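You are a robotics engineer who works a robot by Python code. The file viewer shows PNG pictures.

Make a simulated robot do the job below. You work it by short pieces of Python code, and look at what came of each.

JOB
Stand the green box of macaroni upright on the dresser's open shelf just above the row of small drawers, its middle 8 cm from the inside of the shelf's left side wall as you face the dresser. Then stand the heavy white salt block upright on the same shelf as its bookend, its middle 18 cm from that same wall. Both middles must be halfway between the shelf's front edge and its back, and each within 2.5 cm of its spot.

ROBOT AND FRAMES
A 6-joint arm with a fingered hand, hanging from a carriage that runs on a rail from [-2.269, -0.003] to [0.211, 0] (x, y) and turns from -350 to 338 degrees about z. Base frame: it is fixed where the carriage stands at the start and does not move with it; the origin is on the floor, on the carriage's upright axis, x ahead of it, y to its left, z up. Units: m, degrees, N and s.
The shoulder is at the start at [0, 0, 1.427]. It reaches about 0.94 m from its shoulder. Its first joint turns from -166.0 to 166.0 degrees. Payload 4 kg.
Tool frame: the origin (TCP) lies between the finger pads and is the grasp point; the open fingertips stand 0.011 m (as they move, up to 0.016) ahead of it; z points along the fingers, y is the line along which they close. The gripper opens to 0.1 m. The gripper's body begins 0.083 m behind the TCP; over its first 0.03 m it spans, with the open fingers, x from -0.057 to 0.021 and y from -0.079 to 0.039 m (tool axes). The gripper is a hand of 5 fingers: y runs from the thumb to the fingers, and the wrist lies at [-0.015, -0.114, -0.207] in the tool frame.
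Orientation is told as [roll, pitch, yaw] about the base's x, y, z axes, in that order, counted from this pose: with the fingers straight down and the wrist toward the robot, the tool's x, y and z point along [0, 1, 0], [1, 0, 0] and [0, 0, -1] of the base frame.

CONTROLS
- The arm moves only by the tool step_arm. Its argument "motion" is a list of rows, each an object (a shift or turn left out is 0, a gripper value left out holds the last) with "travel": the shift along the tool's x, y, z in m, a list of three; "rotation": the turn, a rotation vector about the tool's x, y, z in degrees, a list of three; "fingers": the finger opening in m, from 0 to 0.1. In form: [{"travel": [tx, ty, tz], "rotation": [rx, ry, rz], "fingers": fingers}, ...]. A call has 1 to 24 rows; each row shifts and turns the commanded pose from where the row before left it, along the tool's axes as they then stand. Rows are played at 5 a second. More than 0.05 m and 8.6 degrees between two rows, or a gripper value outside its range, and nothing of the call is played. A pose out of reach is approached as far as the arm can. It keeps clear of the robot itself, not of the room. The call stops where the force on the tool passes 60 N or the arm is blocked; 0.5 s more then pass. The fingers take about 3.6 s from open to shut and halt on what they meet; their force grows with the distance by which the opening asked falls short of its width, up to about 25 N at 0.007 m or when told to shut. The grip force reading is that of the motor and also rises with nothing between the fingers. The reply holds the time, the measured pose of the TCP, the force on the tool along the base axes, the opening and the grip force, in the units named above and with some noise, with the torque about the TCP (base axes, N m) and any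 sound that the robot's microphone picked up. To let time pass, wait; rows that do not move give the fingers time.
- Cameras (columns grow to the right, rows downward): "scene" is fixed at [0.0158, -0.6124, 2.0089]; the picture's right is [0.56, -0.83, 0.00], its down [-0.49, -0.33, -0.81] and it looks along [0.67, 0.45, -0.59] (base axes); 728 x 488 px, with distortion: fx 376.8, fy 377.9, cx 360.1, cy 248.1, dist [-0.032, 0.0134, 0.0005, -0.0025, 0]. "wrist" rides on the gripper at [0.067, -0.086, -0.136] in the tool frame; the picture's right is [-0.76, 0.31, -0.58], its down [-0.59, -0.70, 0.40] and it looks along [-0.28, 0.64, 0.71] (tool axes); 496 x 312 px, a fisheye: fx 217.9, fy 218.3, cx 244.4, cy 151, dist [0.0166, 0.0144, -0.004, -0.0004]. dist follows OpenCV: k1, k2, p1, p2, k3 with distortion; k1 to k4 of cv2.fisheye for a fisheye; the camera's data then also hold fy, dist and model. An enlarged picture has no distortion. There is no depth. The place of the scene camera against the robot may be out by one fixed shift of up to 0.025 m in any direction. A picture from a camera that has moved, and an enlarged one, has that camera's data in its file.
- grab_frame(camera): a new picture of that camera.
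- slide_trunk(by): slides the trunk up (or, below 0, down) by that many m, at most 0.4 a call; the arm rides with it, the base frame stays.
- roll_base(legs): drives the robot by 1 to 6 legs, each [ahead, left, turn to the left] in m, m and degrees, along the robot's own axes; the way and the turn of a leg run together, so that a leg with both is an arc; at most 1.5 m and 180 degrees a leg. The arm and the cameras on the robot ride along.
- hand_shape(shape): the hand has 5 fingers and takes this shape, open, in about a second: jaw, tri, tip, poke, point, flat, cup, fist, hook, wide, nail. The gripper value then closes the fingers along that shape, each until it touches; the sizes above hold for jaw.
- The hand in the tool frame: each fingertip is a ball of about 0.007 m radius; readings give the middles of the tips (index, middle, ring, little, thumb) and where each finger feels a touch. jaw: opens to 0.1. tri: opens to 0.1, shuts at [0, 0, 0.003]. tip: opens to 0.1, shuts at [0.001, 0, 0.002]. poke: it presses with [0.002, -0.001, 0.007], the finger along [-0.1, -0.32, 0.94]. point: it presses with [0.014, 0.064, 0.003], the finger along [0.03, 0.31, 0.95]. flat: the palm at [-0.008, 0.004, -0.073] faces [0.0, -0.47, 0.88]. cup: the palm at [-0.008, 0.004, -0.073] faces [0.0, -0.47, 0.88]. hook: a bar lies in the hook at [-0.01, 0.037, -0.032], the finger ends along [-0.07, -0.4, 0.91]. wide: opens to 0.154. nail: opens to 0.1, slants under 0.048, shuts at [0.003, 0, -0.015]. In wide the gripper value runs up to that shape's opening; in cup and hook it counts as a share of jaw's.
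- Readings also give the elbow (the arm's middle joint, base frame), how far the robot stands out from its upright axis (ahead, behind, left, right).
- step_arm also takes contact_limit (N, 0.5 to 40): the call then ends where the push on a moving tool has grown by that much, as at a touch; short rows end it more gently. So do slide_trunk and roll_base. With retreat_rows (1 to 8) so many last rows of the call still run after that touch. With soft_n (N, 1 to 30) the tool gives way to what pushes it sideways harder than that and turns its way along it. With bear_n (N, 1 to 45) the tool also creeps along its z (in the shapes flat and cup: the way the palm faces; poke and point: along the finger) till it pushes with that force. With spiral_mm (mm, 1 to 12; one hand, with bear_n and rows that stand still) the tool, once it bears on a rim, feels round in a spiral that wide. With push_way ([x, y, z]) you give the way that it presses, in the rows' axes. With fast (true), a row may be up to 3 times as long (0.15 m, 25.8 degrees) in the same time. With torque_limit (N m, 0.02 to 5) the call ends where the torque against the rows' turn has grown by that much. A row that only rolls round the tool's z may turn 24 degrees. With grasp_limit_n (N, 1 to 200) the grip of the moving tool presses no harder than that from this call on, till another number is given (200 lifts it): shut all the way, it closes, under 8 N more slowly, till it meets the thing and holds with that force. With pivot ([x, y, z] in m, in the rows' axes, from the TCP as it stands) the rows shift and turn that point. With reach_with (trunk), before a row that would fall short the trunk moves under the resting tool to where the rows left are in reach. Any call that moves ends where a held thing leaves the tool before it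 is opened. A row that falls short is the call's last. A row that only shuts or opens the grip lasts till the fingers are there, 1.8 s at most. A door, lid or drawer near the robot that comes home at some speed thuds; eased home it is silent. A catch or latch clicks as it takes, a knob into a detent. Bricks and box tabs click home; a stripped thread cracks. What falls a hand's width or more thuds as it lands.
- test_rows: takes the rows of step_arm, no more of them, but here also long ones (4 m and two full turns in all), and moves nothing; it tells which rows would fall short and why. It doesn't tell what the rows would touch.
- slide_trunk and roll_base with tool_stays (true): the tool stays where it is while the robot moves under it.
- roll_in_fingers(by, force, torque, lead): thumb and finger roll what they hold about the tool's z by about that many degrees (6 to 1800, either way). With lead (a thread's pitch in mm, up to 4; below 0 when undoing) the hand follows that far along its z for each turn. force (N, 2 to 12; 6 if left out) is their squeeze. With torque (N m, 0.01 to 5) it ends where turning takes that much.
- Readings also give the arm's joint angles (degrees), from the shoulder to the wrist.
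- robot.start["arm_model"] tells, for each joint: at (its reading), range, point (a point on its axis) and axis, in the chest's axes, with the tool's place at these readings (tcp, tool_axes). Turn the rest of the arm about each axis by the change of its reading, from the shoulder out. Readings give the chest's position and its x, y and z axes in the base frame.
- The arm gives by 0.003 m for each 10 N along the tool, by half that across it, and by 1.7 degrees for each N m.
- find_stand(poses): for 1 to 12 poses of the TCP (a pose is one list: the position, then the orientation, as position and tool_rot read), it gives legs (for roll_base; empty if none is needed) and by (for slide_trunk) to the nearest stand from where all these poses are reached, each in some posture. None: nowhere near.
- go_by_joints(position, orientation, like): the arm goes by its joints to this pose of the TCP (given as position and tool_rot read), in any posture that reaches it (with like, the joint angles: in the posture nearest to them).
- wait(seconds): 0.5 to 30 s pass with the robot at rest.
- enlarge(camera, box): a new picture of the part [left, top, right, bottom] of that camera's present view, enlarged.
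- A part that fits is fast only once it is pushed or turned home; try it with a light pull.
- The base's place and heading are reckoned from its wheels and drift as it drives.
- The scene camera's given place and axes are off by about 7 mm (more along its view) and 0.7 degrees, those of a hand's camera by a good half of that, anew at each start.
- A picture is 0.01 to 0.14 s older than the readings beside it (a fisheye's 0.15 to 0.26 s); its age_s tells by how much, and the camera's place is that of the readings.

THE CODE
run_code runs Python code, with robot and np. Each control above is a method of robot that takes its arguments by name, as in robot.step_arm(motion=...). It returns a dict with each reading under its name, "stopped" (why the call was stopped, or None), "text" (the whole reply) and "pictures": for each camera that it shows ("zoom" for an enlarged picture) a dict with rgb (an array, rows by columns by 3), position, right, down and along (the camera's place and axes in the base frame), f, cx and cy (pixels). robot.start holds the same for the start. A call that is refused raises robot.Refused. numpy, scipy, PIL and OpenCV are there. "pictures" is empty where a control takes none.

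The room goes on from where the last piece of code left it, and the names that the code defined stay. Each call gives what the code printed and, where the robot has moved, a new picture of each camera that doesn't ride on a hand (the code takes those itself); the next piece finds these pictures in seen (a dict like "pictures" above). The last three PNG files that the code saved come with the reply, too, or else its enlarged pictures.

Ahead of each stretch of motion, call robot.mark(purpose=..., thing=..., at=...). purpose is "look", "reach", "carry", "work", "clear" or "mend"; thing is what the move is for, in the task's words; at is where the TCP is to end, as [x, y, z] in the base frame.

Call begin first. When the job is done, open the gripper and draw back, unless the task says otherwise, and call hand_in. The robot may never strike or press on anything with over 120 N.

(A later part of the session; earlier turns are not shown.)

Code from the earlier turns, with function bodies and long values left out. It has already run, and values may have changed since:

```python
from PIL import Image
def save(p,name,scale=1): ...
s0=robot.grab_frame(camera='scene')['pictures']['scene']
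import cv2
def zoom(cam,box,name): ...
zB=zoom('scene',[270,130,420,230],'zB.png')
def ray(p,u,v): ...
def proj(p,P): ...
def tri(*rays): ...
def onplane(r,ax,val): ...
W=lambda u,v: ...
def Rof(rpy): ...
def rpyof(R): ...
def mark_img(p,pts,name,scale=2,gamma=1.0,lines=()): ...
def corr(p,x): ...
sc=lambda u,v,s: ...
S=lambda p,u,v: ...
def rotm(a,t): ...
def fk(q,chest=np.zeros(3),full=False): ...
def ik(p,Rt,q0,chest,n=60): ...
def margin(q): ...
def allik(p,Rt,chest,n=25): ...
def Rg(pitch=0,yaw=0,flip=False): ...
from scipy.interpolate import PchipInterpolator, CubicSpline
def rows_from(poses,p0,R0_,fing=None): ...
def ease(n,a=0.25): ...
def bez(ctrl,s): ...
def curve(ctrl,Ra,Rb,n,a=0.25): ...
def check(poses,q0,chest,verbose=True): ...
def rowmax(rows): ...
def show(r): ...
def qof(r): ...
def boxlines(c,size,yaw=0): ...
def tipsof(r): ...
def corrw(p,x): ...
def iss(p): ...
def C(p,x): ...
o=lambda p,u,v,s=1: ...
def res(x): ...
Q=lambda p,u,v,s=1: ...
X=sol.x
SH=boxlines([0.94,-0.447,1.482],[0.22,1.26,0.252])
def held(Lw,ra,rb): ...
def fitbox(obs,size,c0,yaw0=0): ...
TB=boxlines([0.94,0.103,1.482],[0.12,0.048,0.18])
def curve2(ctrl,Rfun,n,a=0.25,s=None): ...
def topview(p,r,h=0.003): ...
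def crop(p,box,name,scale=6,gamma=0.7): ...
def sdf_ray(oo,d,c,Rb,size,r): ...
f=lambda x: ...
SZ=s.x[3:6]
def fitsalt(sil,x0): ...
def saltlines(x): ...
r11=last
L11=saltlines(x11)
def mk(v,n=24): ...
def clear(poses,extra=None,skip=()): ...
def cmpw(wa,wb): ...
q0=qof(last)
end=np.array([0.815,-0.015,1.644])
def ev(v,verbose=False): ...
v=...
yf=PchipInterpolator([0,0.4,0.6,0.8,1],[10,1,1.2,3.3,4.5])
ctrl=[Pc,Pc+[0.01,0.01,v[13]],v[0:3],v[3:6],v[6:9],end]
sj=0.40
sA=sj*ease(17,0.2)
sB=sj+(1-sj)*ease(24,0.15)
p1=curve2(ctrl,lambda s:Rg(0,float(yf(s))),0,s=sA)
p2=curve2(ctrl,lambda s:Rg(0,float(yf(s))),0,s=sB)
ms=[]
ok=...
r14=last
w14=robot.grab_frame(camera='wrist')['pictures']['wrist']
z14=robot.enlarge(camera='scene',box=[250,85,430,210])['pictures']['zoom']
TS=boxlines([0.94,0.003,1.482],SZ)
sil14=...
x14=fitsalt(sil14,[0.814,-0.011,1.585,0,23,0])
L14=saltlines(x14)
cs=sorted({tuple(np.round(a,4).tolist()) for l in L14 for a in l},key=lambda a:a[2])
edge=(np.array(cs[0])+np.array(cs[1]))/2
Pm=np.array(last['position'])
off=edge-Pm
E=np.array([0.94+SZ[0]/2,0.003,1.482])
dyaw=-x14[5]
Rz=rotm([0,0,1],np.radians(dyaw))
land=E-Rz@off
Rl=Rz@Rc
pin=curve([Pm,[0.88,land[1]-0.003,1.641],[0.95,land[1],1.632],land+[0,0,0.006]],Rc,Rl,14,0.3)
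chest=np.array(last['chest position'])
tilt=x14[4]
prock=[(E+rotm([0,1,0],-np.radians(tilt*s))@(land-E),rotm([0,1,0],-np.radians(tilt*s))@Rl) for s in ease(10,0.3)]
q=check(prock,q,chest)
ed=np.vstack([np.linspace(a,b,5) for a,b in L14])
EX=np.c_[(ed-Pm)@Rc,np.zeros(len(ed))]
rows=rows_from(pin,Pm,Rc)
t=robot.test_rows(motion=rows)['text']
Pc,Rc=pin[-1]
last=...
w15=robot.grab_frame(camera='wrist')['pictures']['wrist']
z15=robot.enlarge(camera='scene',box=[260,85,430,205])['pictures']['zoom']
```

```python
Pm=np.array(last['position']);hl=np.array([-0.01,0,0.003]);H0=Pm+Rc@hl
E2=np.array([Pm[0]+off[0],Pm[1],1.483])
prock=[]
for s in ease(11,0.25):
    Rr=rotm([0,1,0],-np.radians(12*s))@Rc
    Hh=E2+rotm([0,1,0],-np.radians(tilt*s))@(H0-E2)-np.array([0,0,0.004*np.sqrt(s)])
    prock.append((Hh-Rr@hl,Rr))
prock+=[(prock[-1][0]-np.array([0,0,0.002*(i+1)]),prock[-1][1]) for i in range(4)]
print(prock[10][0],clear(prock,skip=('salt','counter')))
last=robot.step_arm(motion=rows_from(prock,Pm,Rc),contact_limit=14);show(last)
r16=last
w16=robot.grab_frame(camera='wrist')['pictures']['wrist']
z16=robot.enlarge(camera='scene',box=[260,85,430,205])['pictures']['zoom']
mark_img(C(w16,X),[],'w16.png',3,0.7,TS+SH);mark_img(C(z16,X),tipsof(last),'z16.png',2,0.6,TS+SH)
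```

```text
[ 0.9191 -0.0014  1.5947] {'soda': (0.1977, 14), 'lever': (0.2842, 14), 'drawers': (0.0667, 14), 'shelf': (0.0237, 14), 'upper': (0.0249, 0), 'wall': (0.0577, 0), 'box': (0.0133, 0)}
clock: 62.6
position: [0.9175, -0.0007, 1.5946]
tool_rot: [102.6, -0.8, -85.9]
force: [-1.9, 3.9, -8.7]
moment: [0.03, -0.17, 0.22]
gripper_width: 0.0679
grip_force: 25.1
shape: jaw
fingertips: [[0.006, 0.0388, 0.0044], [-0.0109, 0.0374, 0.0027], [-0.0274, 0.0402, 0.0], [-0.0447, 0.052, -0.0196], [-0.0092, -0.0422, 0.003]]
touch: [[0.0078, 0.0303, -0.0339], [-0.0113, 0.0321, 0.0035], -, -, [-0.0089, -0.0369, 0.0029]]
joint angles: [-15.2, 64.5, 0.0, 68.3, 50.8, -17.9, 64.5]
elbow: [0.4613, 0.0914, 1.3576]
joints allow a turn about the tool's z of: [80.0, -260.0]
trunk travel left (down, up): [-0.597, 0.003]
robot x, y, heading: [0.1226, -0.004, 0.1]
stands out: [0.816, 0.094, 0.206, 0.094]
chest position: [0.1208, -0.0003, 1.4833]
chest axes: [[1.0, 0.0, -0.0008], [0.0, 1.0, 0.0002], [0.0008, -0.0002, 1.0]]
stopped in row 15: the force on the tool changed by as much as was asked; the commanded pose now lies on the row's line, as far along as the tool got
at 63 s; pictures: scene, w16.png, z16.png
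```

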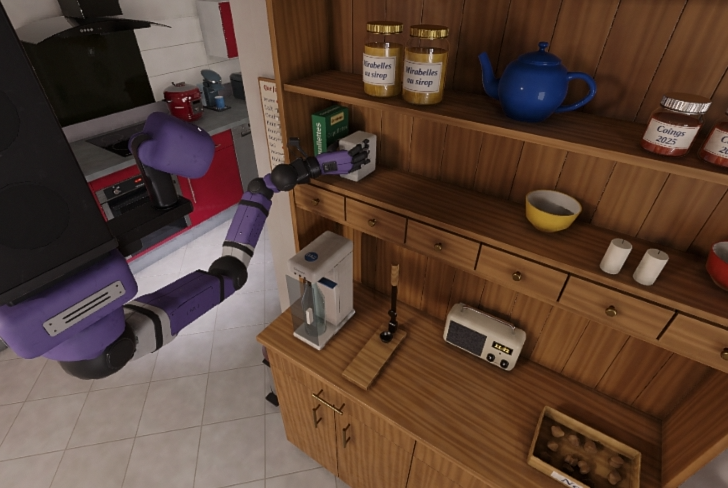

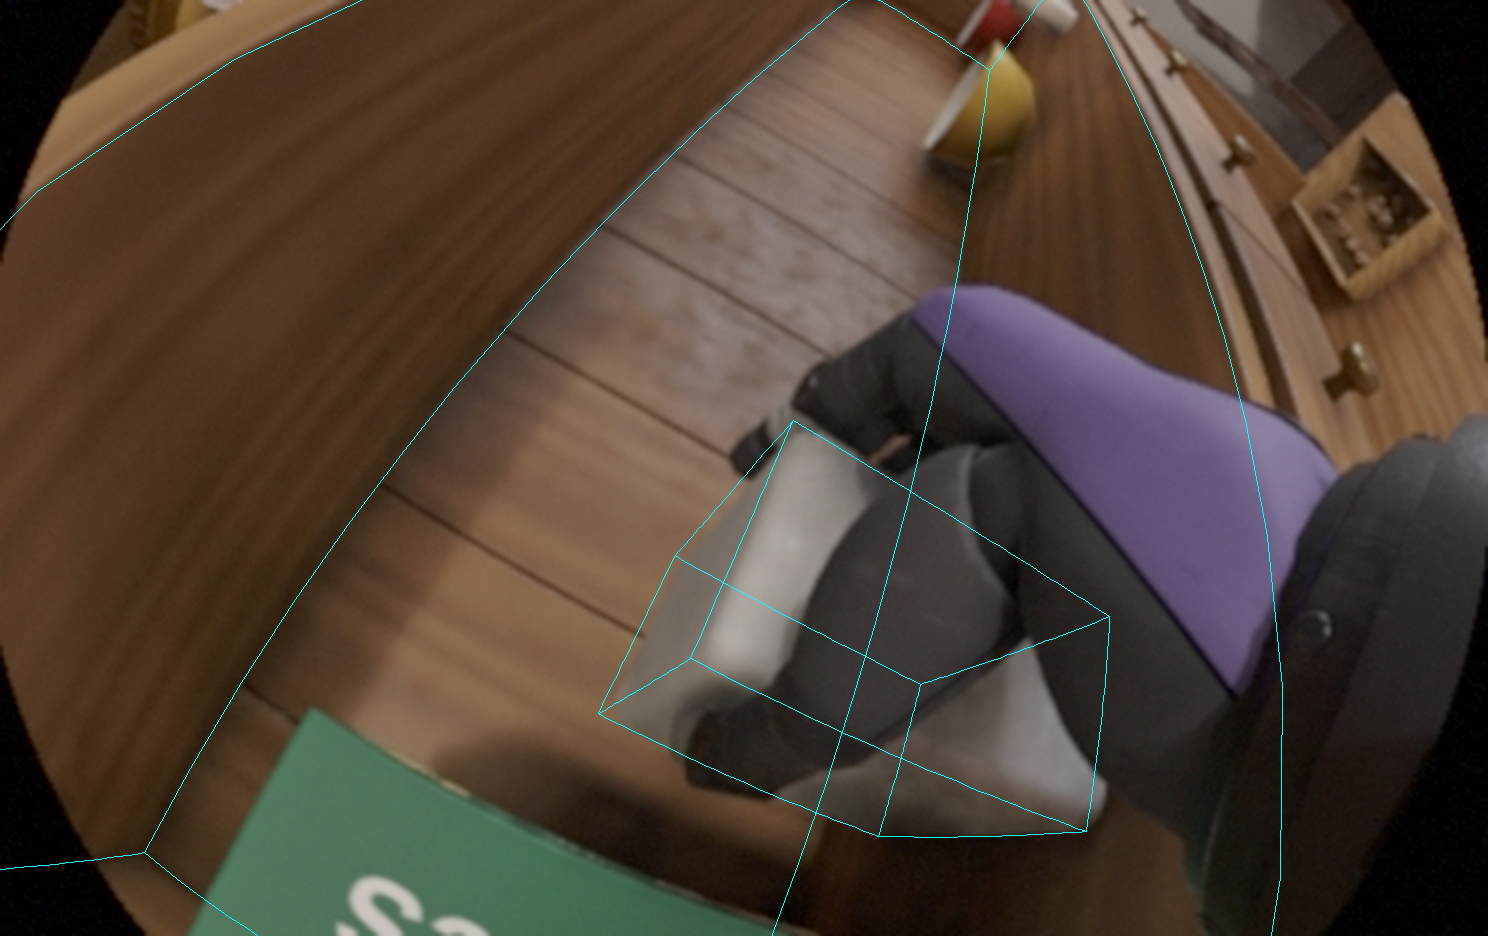

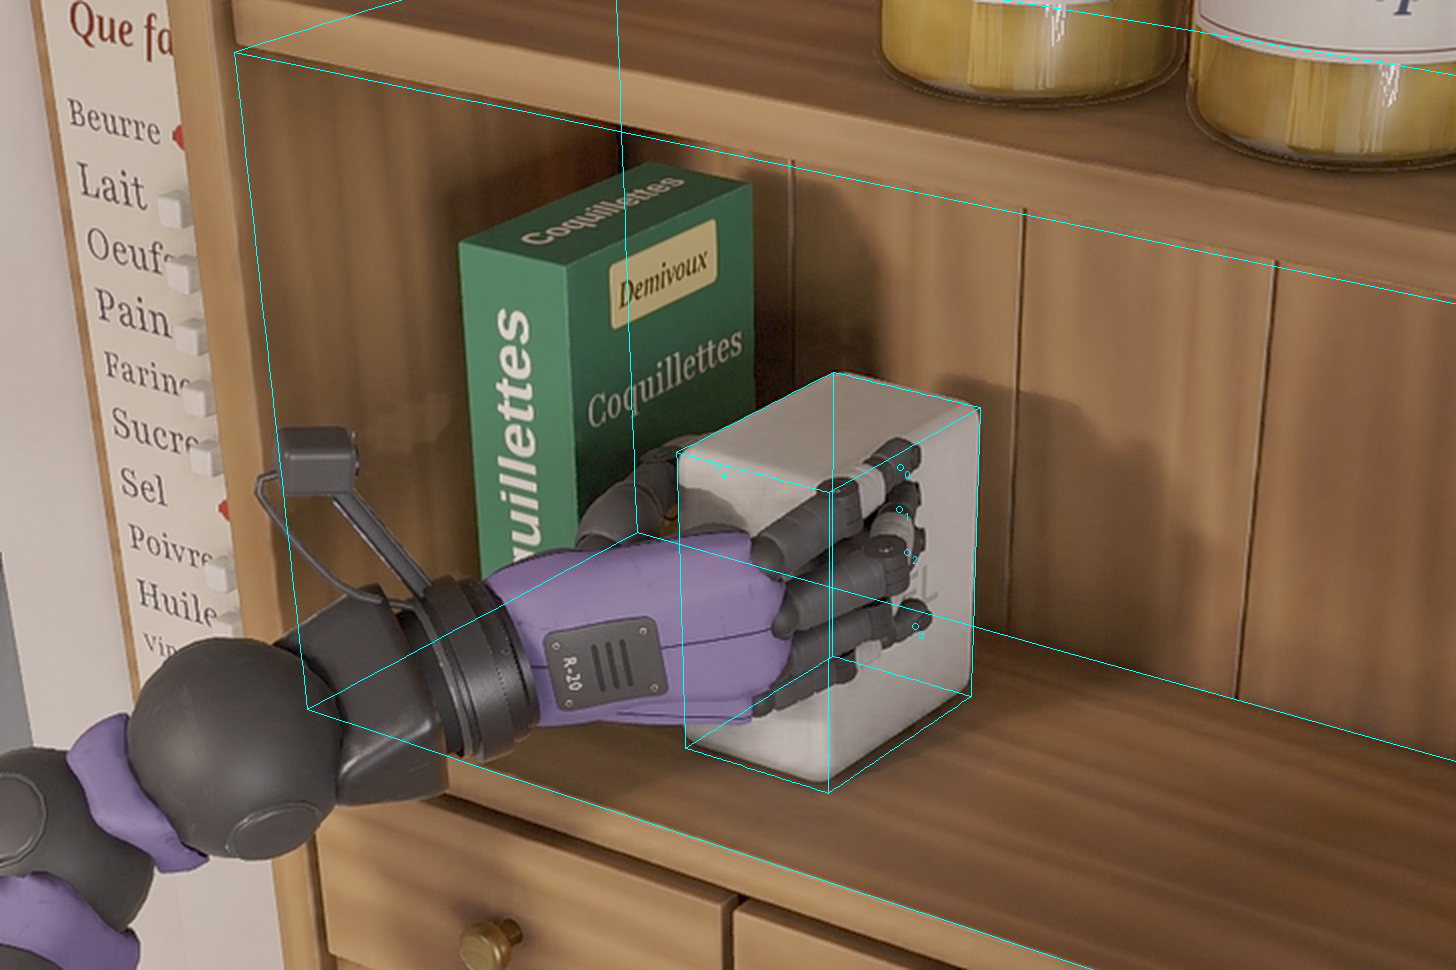

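```python
Pm=np.array(last['position']);Rc=prock[-1][1]
dn=[(Pm+np.array([-0.0003,0,-0.001])*(i+1),Rc) for i in range(3)]
last=robot.step_arm(motion=rows_from(dn,Pm,Rc));show(last);Pc=dn[-1][0]
assert last['stopped'] is None and last['force'][2]>-7
back=np.array([0.755,-0.012,1.57])
pr=curve([Pc,[0.86,-0.001,1.59],[0.82,-0.002,1.585],back],Rc,Rc,10,0.3)
rows=[{'fingers':0.086}]+rows_from(pr,Pc,Rc)
t=robot.test_rows(motion=rows)['text'];print(t,clear(pr,skip=('salt','counter')))
assert 'every row is in reach' in t
robot.mark(purpose='clear',thing='white salt block',at=back.tolist())
last=robot.step_arm(motion=rows);show(last);Pc,Rc=pr[-1]
w17=robot.grab_frame(camera='wrist')['pictures']['wrist']
z17=robot.enlarge(camera='scene',box=[270,90,410,200])['pictures']['zoom']
mark_img(C(w17,X),[],'w17.png',3,0.7,TS+TB+SH);mark_img(C(z17,X),[],'z17.png',2,0.6,TS+TB+SH);mark_img(z17,[],'z17c.png',2,0.6)
```

```text
clock: 63.7
position: [0.9175, -0.0015, 1.594]
tool_rot: [102.5, -0.8, -86.0]
force: [-3.5, 4.4, -5.9]
moment: [-0.04, -0.15, 0.2]
gripper_width: 0.0679
grip_force: 25.1
shape: jaw
fingertips: [[0.006, 0.0388, 0.0044], [-0.0109, 0.0374, 0.0027], [-0.0274, 0.0402, 0.0], [-0.0447, 0.052, -0.0196], [-0.007, -0.0418, 0.0024]]
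touch: [[0.0086, 0.03, -0.0342], [-0.0113, 0.0327, 0.0036], -, -, [-0.0076, -0.0366, 0.0034]]
joint angles: [-15.3, 64.4, 0.0, 68.5, 51.1, -17.9, 64.4]
elbow: [0.4583, 0.0915, 1.3587]
joints allow a turn about the tool's z of: [80.0, -260.0]
trunk travel left (down, up): [-0.597, 0.003]
robot x, y, heading: [0.1226, -0.004, 0.1]
stands out: [0.815, 0.094, 0.207, 0.094]
chest position: [0.1209, -0.0003, 1.4833]
chest axes: [[1.0, 0.0001, -0.0007], [-0.0001, 1.0, 0.0002], [0.0007, -0.0002, 1.0]]
every row is in reach
fingertips at the last pose, as now bent (base frame): [[0.761, -0.053, 1.575], [0.764, -0.052, 1.558], [0.764, -0.054, 1.542], [0.749, -0.068, 1.521], [0.758, 0.028, 1.56]] {'soda': (0.1957, 5), 'lever': (0.2775, 7), 'drawers': (0.0701, 2), 'shelf': (0.0286, 0), 'upper': (0.1063, 0), 'wall': (0.091, 0), 'box': (0.0126, 0)}
clock: 68.6
position: [0.7568, -0.0151, 1.5676]
tool_rot: [101.9, -0.8, -86.5]
force: [0.2, -0.2, -0.5]
moment: [0.02, -0.03, -0.02]
gripper_width: 0.0864
grip_force: 0.0
shape: jaw
fingertips: [[0.0057, 0.0499, 0.002], [-0.0113, 0.0498, 0.0039], [-0.0272, 0.0499, 0.0001], [-0.0448, 0.0492, -0.0177], [0.0, -0.0511, 0.0029]]
joint angles: [-20.6, 47.0, 0.0, 111.9, 65.4, -28.0, 37.1]
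elbow: [0.4004, 0.1024, 1.2609]
joints allow a turn about the tool's z of: [20.0, -190.0]
trunk travel left (down, up): [-0.597, 0.003]
robot x, y, heading: [0.1226, -0.004, 0.1]
stands out: [0.655, 0.097, 0.211, 0.094]
chest position: [0.1213, -0.0009, 1.4841]
chest axes: [[1.0, 0.0, 0.0], [0.0, 1.0, 0.0], [0.0, 0.0, 1.0]]
at 69 s; pictures: scene, w17.png, z17.png, z17c.png
```

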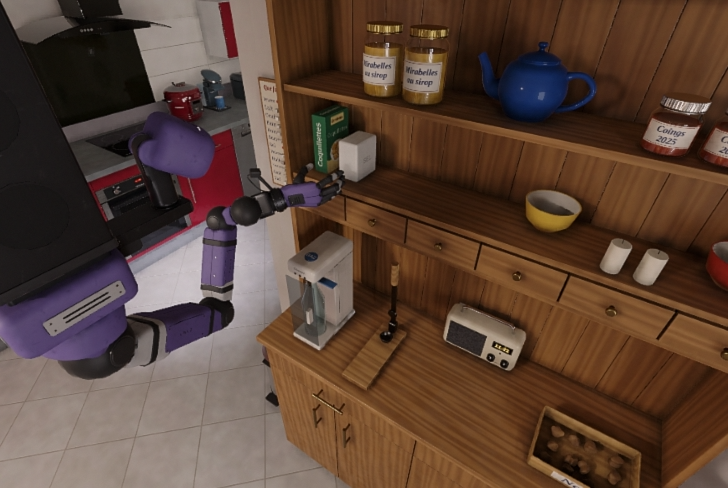

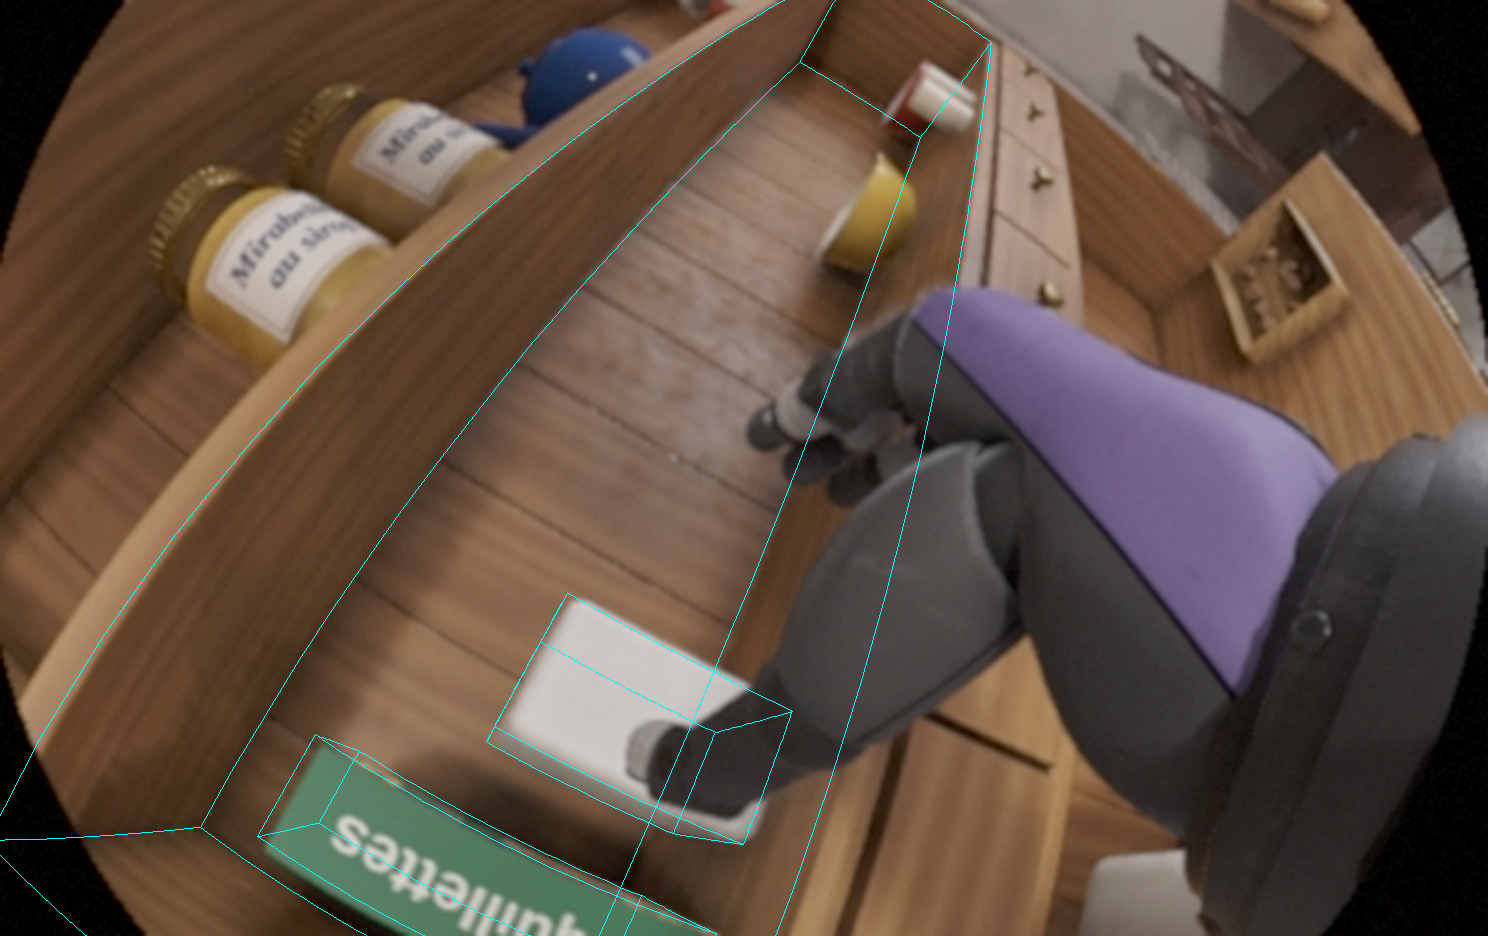

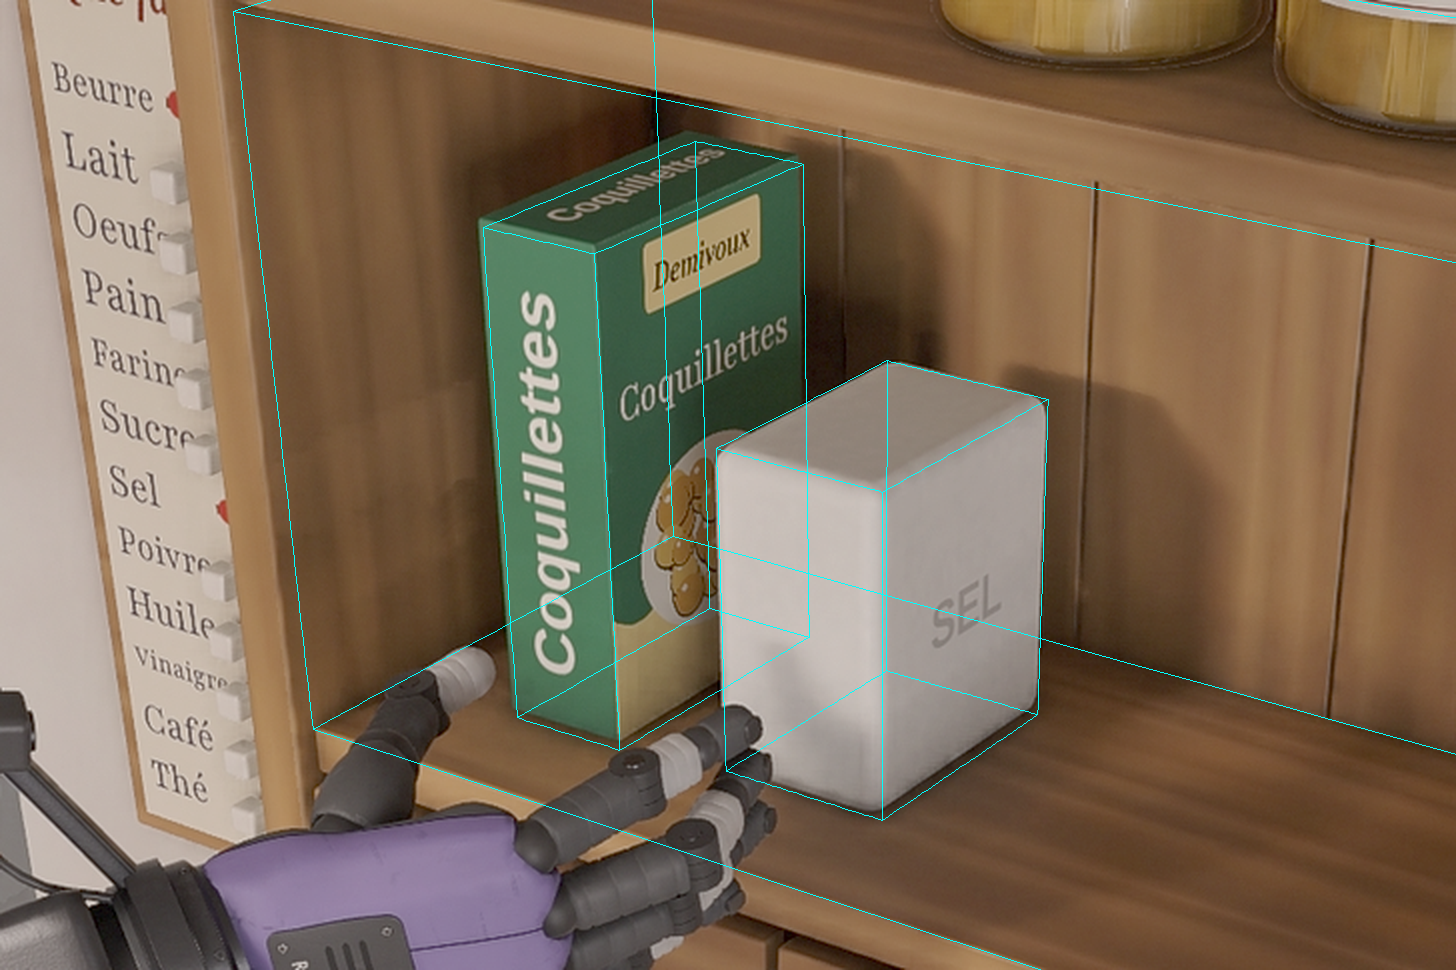

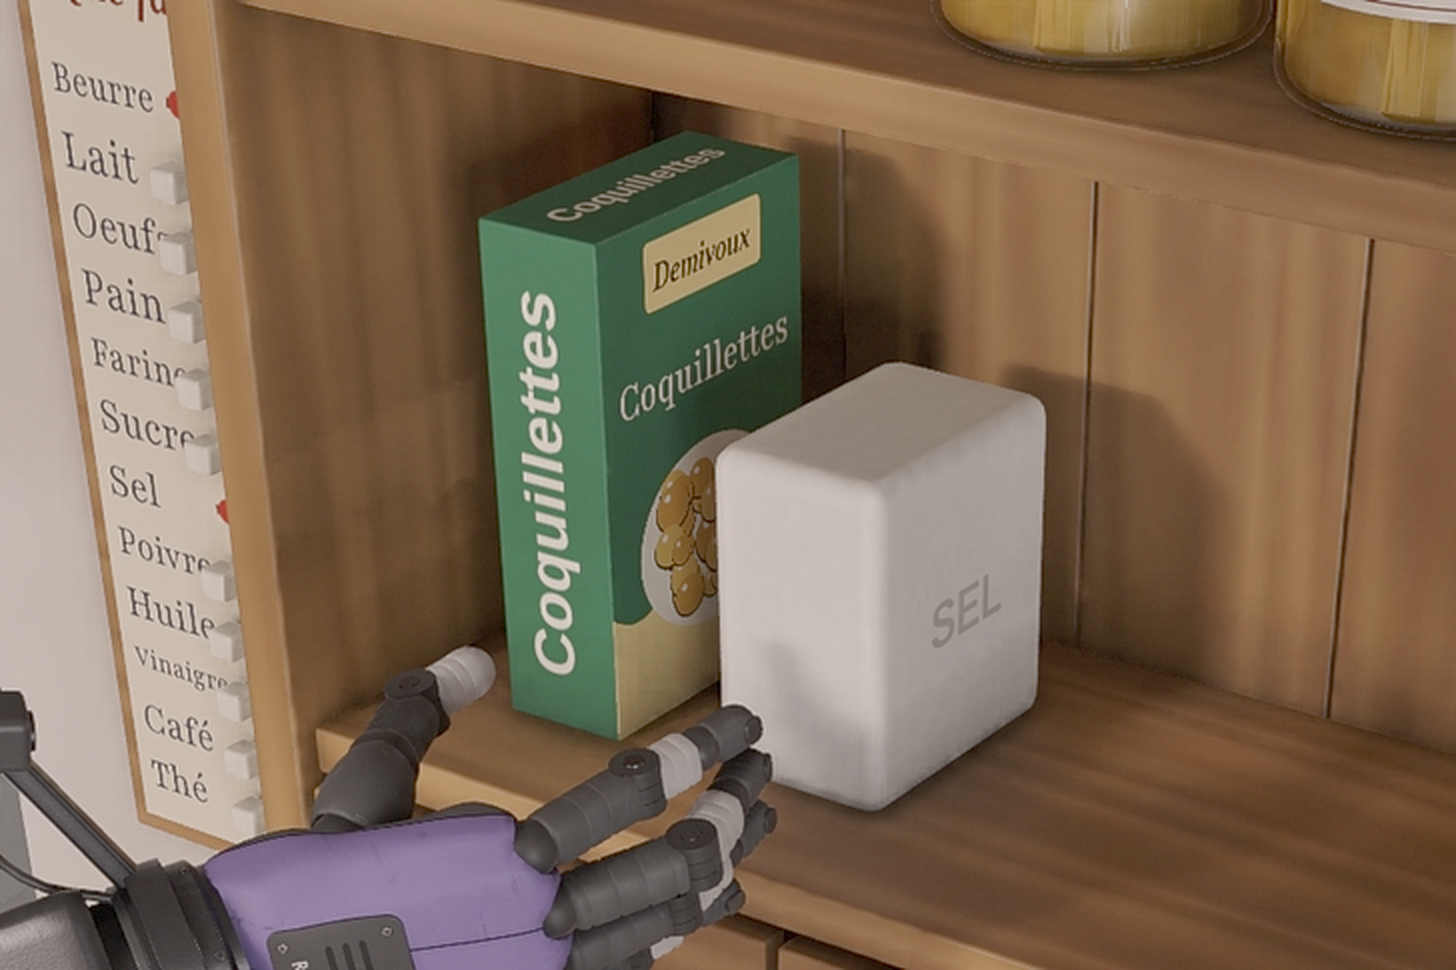

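```python
zs=1.482
fl=onplane(Q(zB,113,207),2,zs);bl=onplane(Q(zB,307,101),2,zs);wall=(fl[1]+bl[1])/2;mid=(fl[0]+1.0514)/2
a=onplane(Q(z17,512,708,2),2,zs);b=onplane(Q(z17,618,741,2),2,zs)
tops=np.array([onplane(Q(z17,*q,2),2,zs+0.18) for q in[(479,219),(594,244),(798,154),(688,131)]])
print('box from bottom',(a+b)/2+[0.06,0,0],'from top',tops.mean(0))
cb=((a+b)/2+[0.06,0,0]+tops.mean(0))/2;print('box: from wall',wall-cb[1],'off mid depth',cb[0]-mid)
sil=[(z17,u,v,2) for u,v in[(800,407),(892,363),(970,380),(1043,402),(1041,550),(1035,703),(960,756),(875,811),(810,792),(720,600),(720,452)]]+[(w17,u,v,3) for u,v in[(578,598),(650,634),(720,669),(542,650),(560,778),(640,817)]]
xf=fitsalt(sil,[0.94,0.003,1.542,0,0,0]);print('salt: from wall',wall-xf[1],'off mid depth',xf[0]-mid)
s1=robot.grab_frame(camera='scene')['pictures']['scene']
A_=cv2.GaussianBlur(s0['rgb'].astype(np.float32),(3,3),0);B_=cv2.GaussianBlur(s1['rgb'].astype(np.float32),(3,3),0)
B_*=np.median(A_[:,480:]/(B_[:,480:]+1e-3))
Image.fromarray(np.clip(np.abs(A_-B_)*4,0,255).astype(np.uint8)).resize((1456,976)).save('diff.png')
```

```text
box from bottom [0.9455 0.1091 1.482 ] from top [0.9478 0.1109 1.662 ]
box: from wall 0.07279143568497624 off mid depth 0.005625467719833188
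[ 0.9374  0.002   1.5435 -0.4104  0.8901  0.353 ] [-0.8  0.   0.2 -0.8 -0.  -0.3 -2.1 -1.3 -1.1 -0.  -1.  -0.7  0.2  0.4
 -4.5 -0.7  0.1]
salt: from wall 0.18083204612986362 off mid depth -0.0036312538990300736
at 69 s; pictures: diff.png
```

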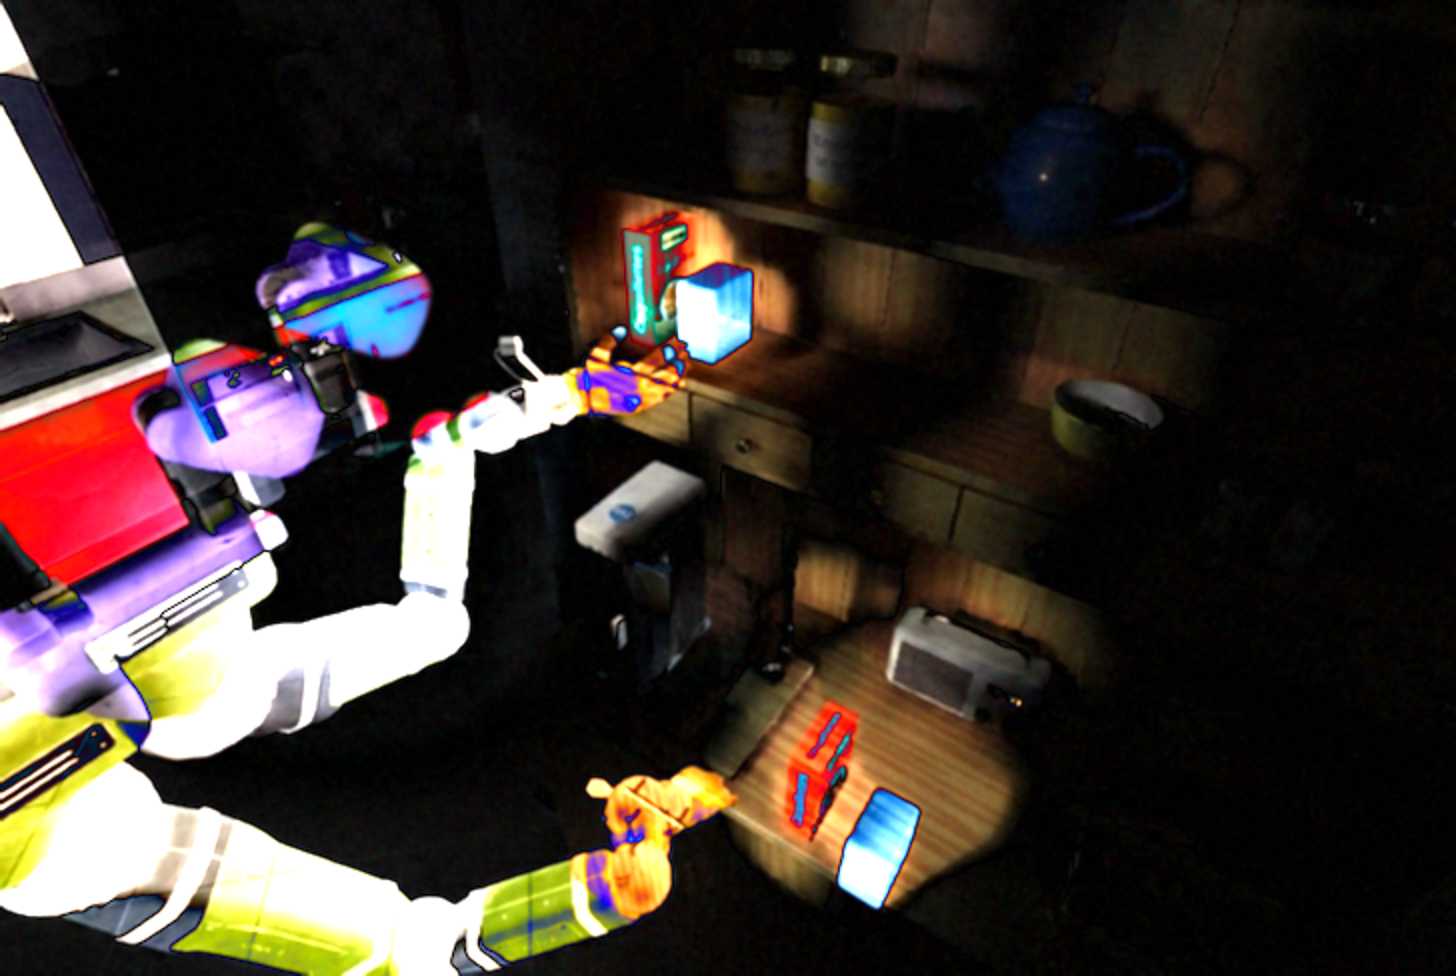

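Request:
hand_in()

```text
Handed in.
```

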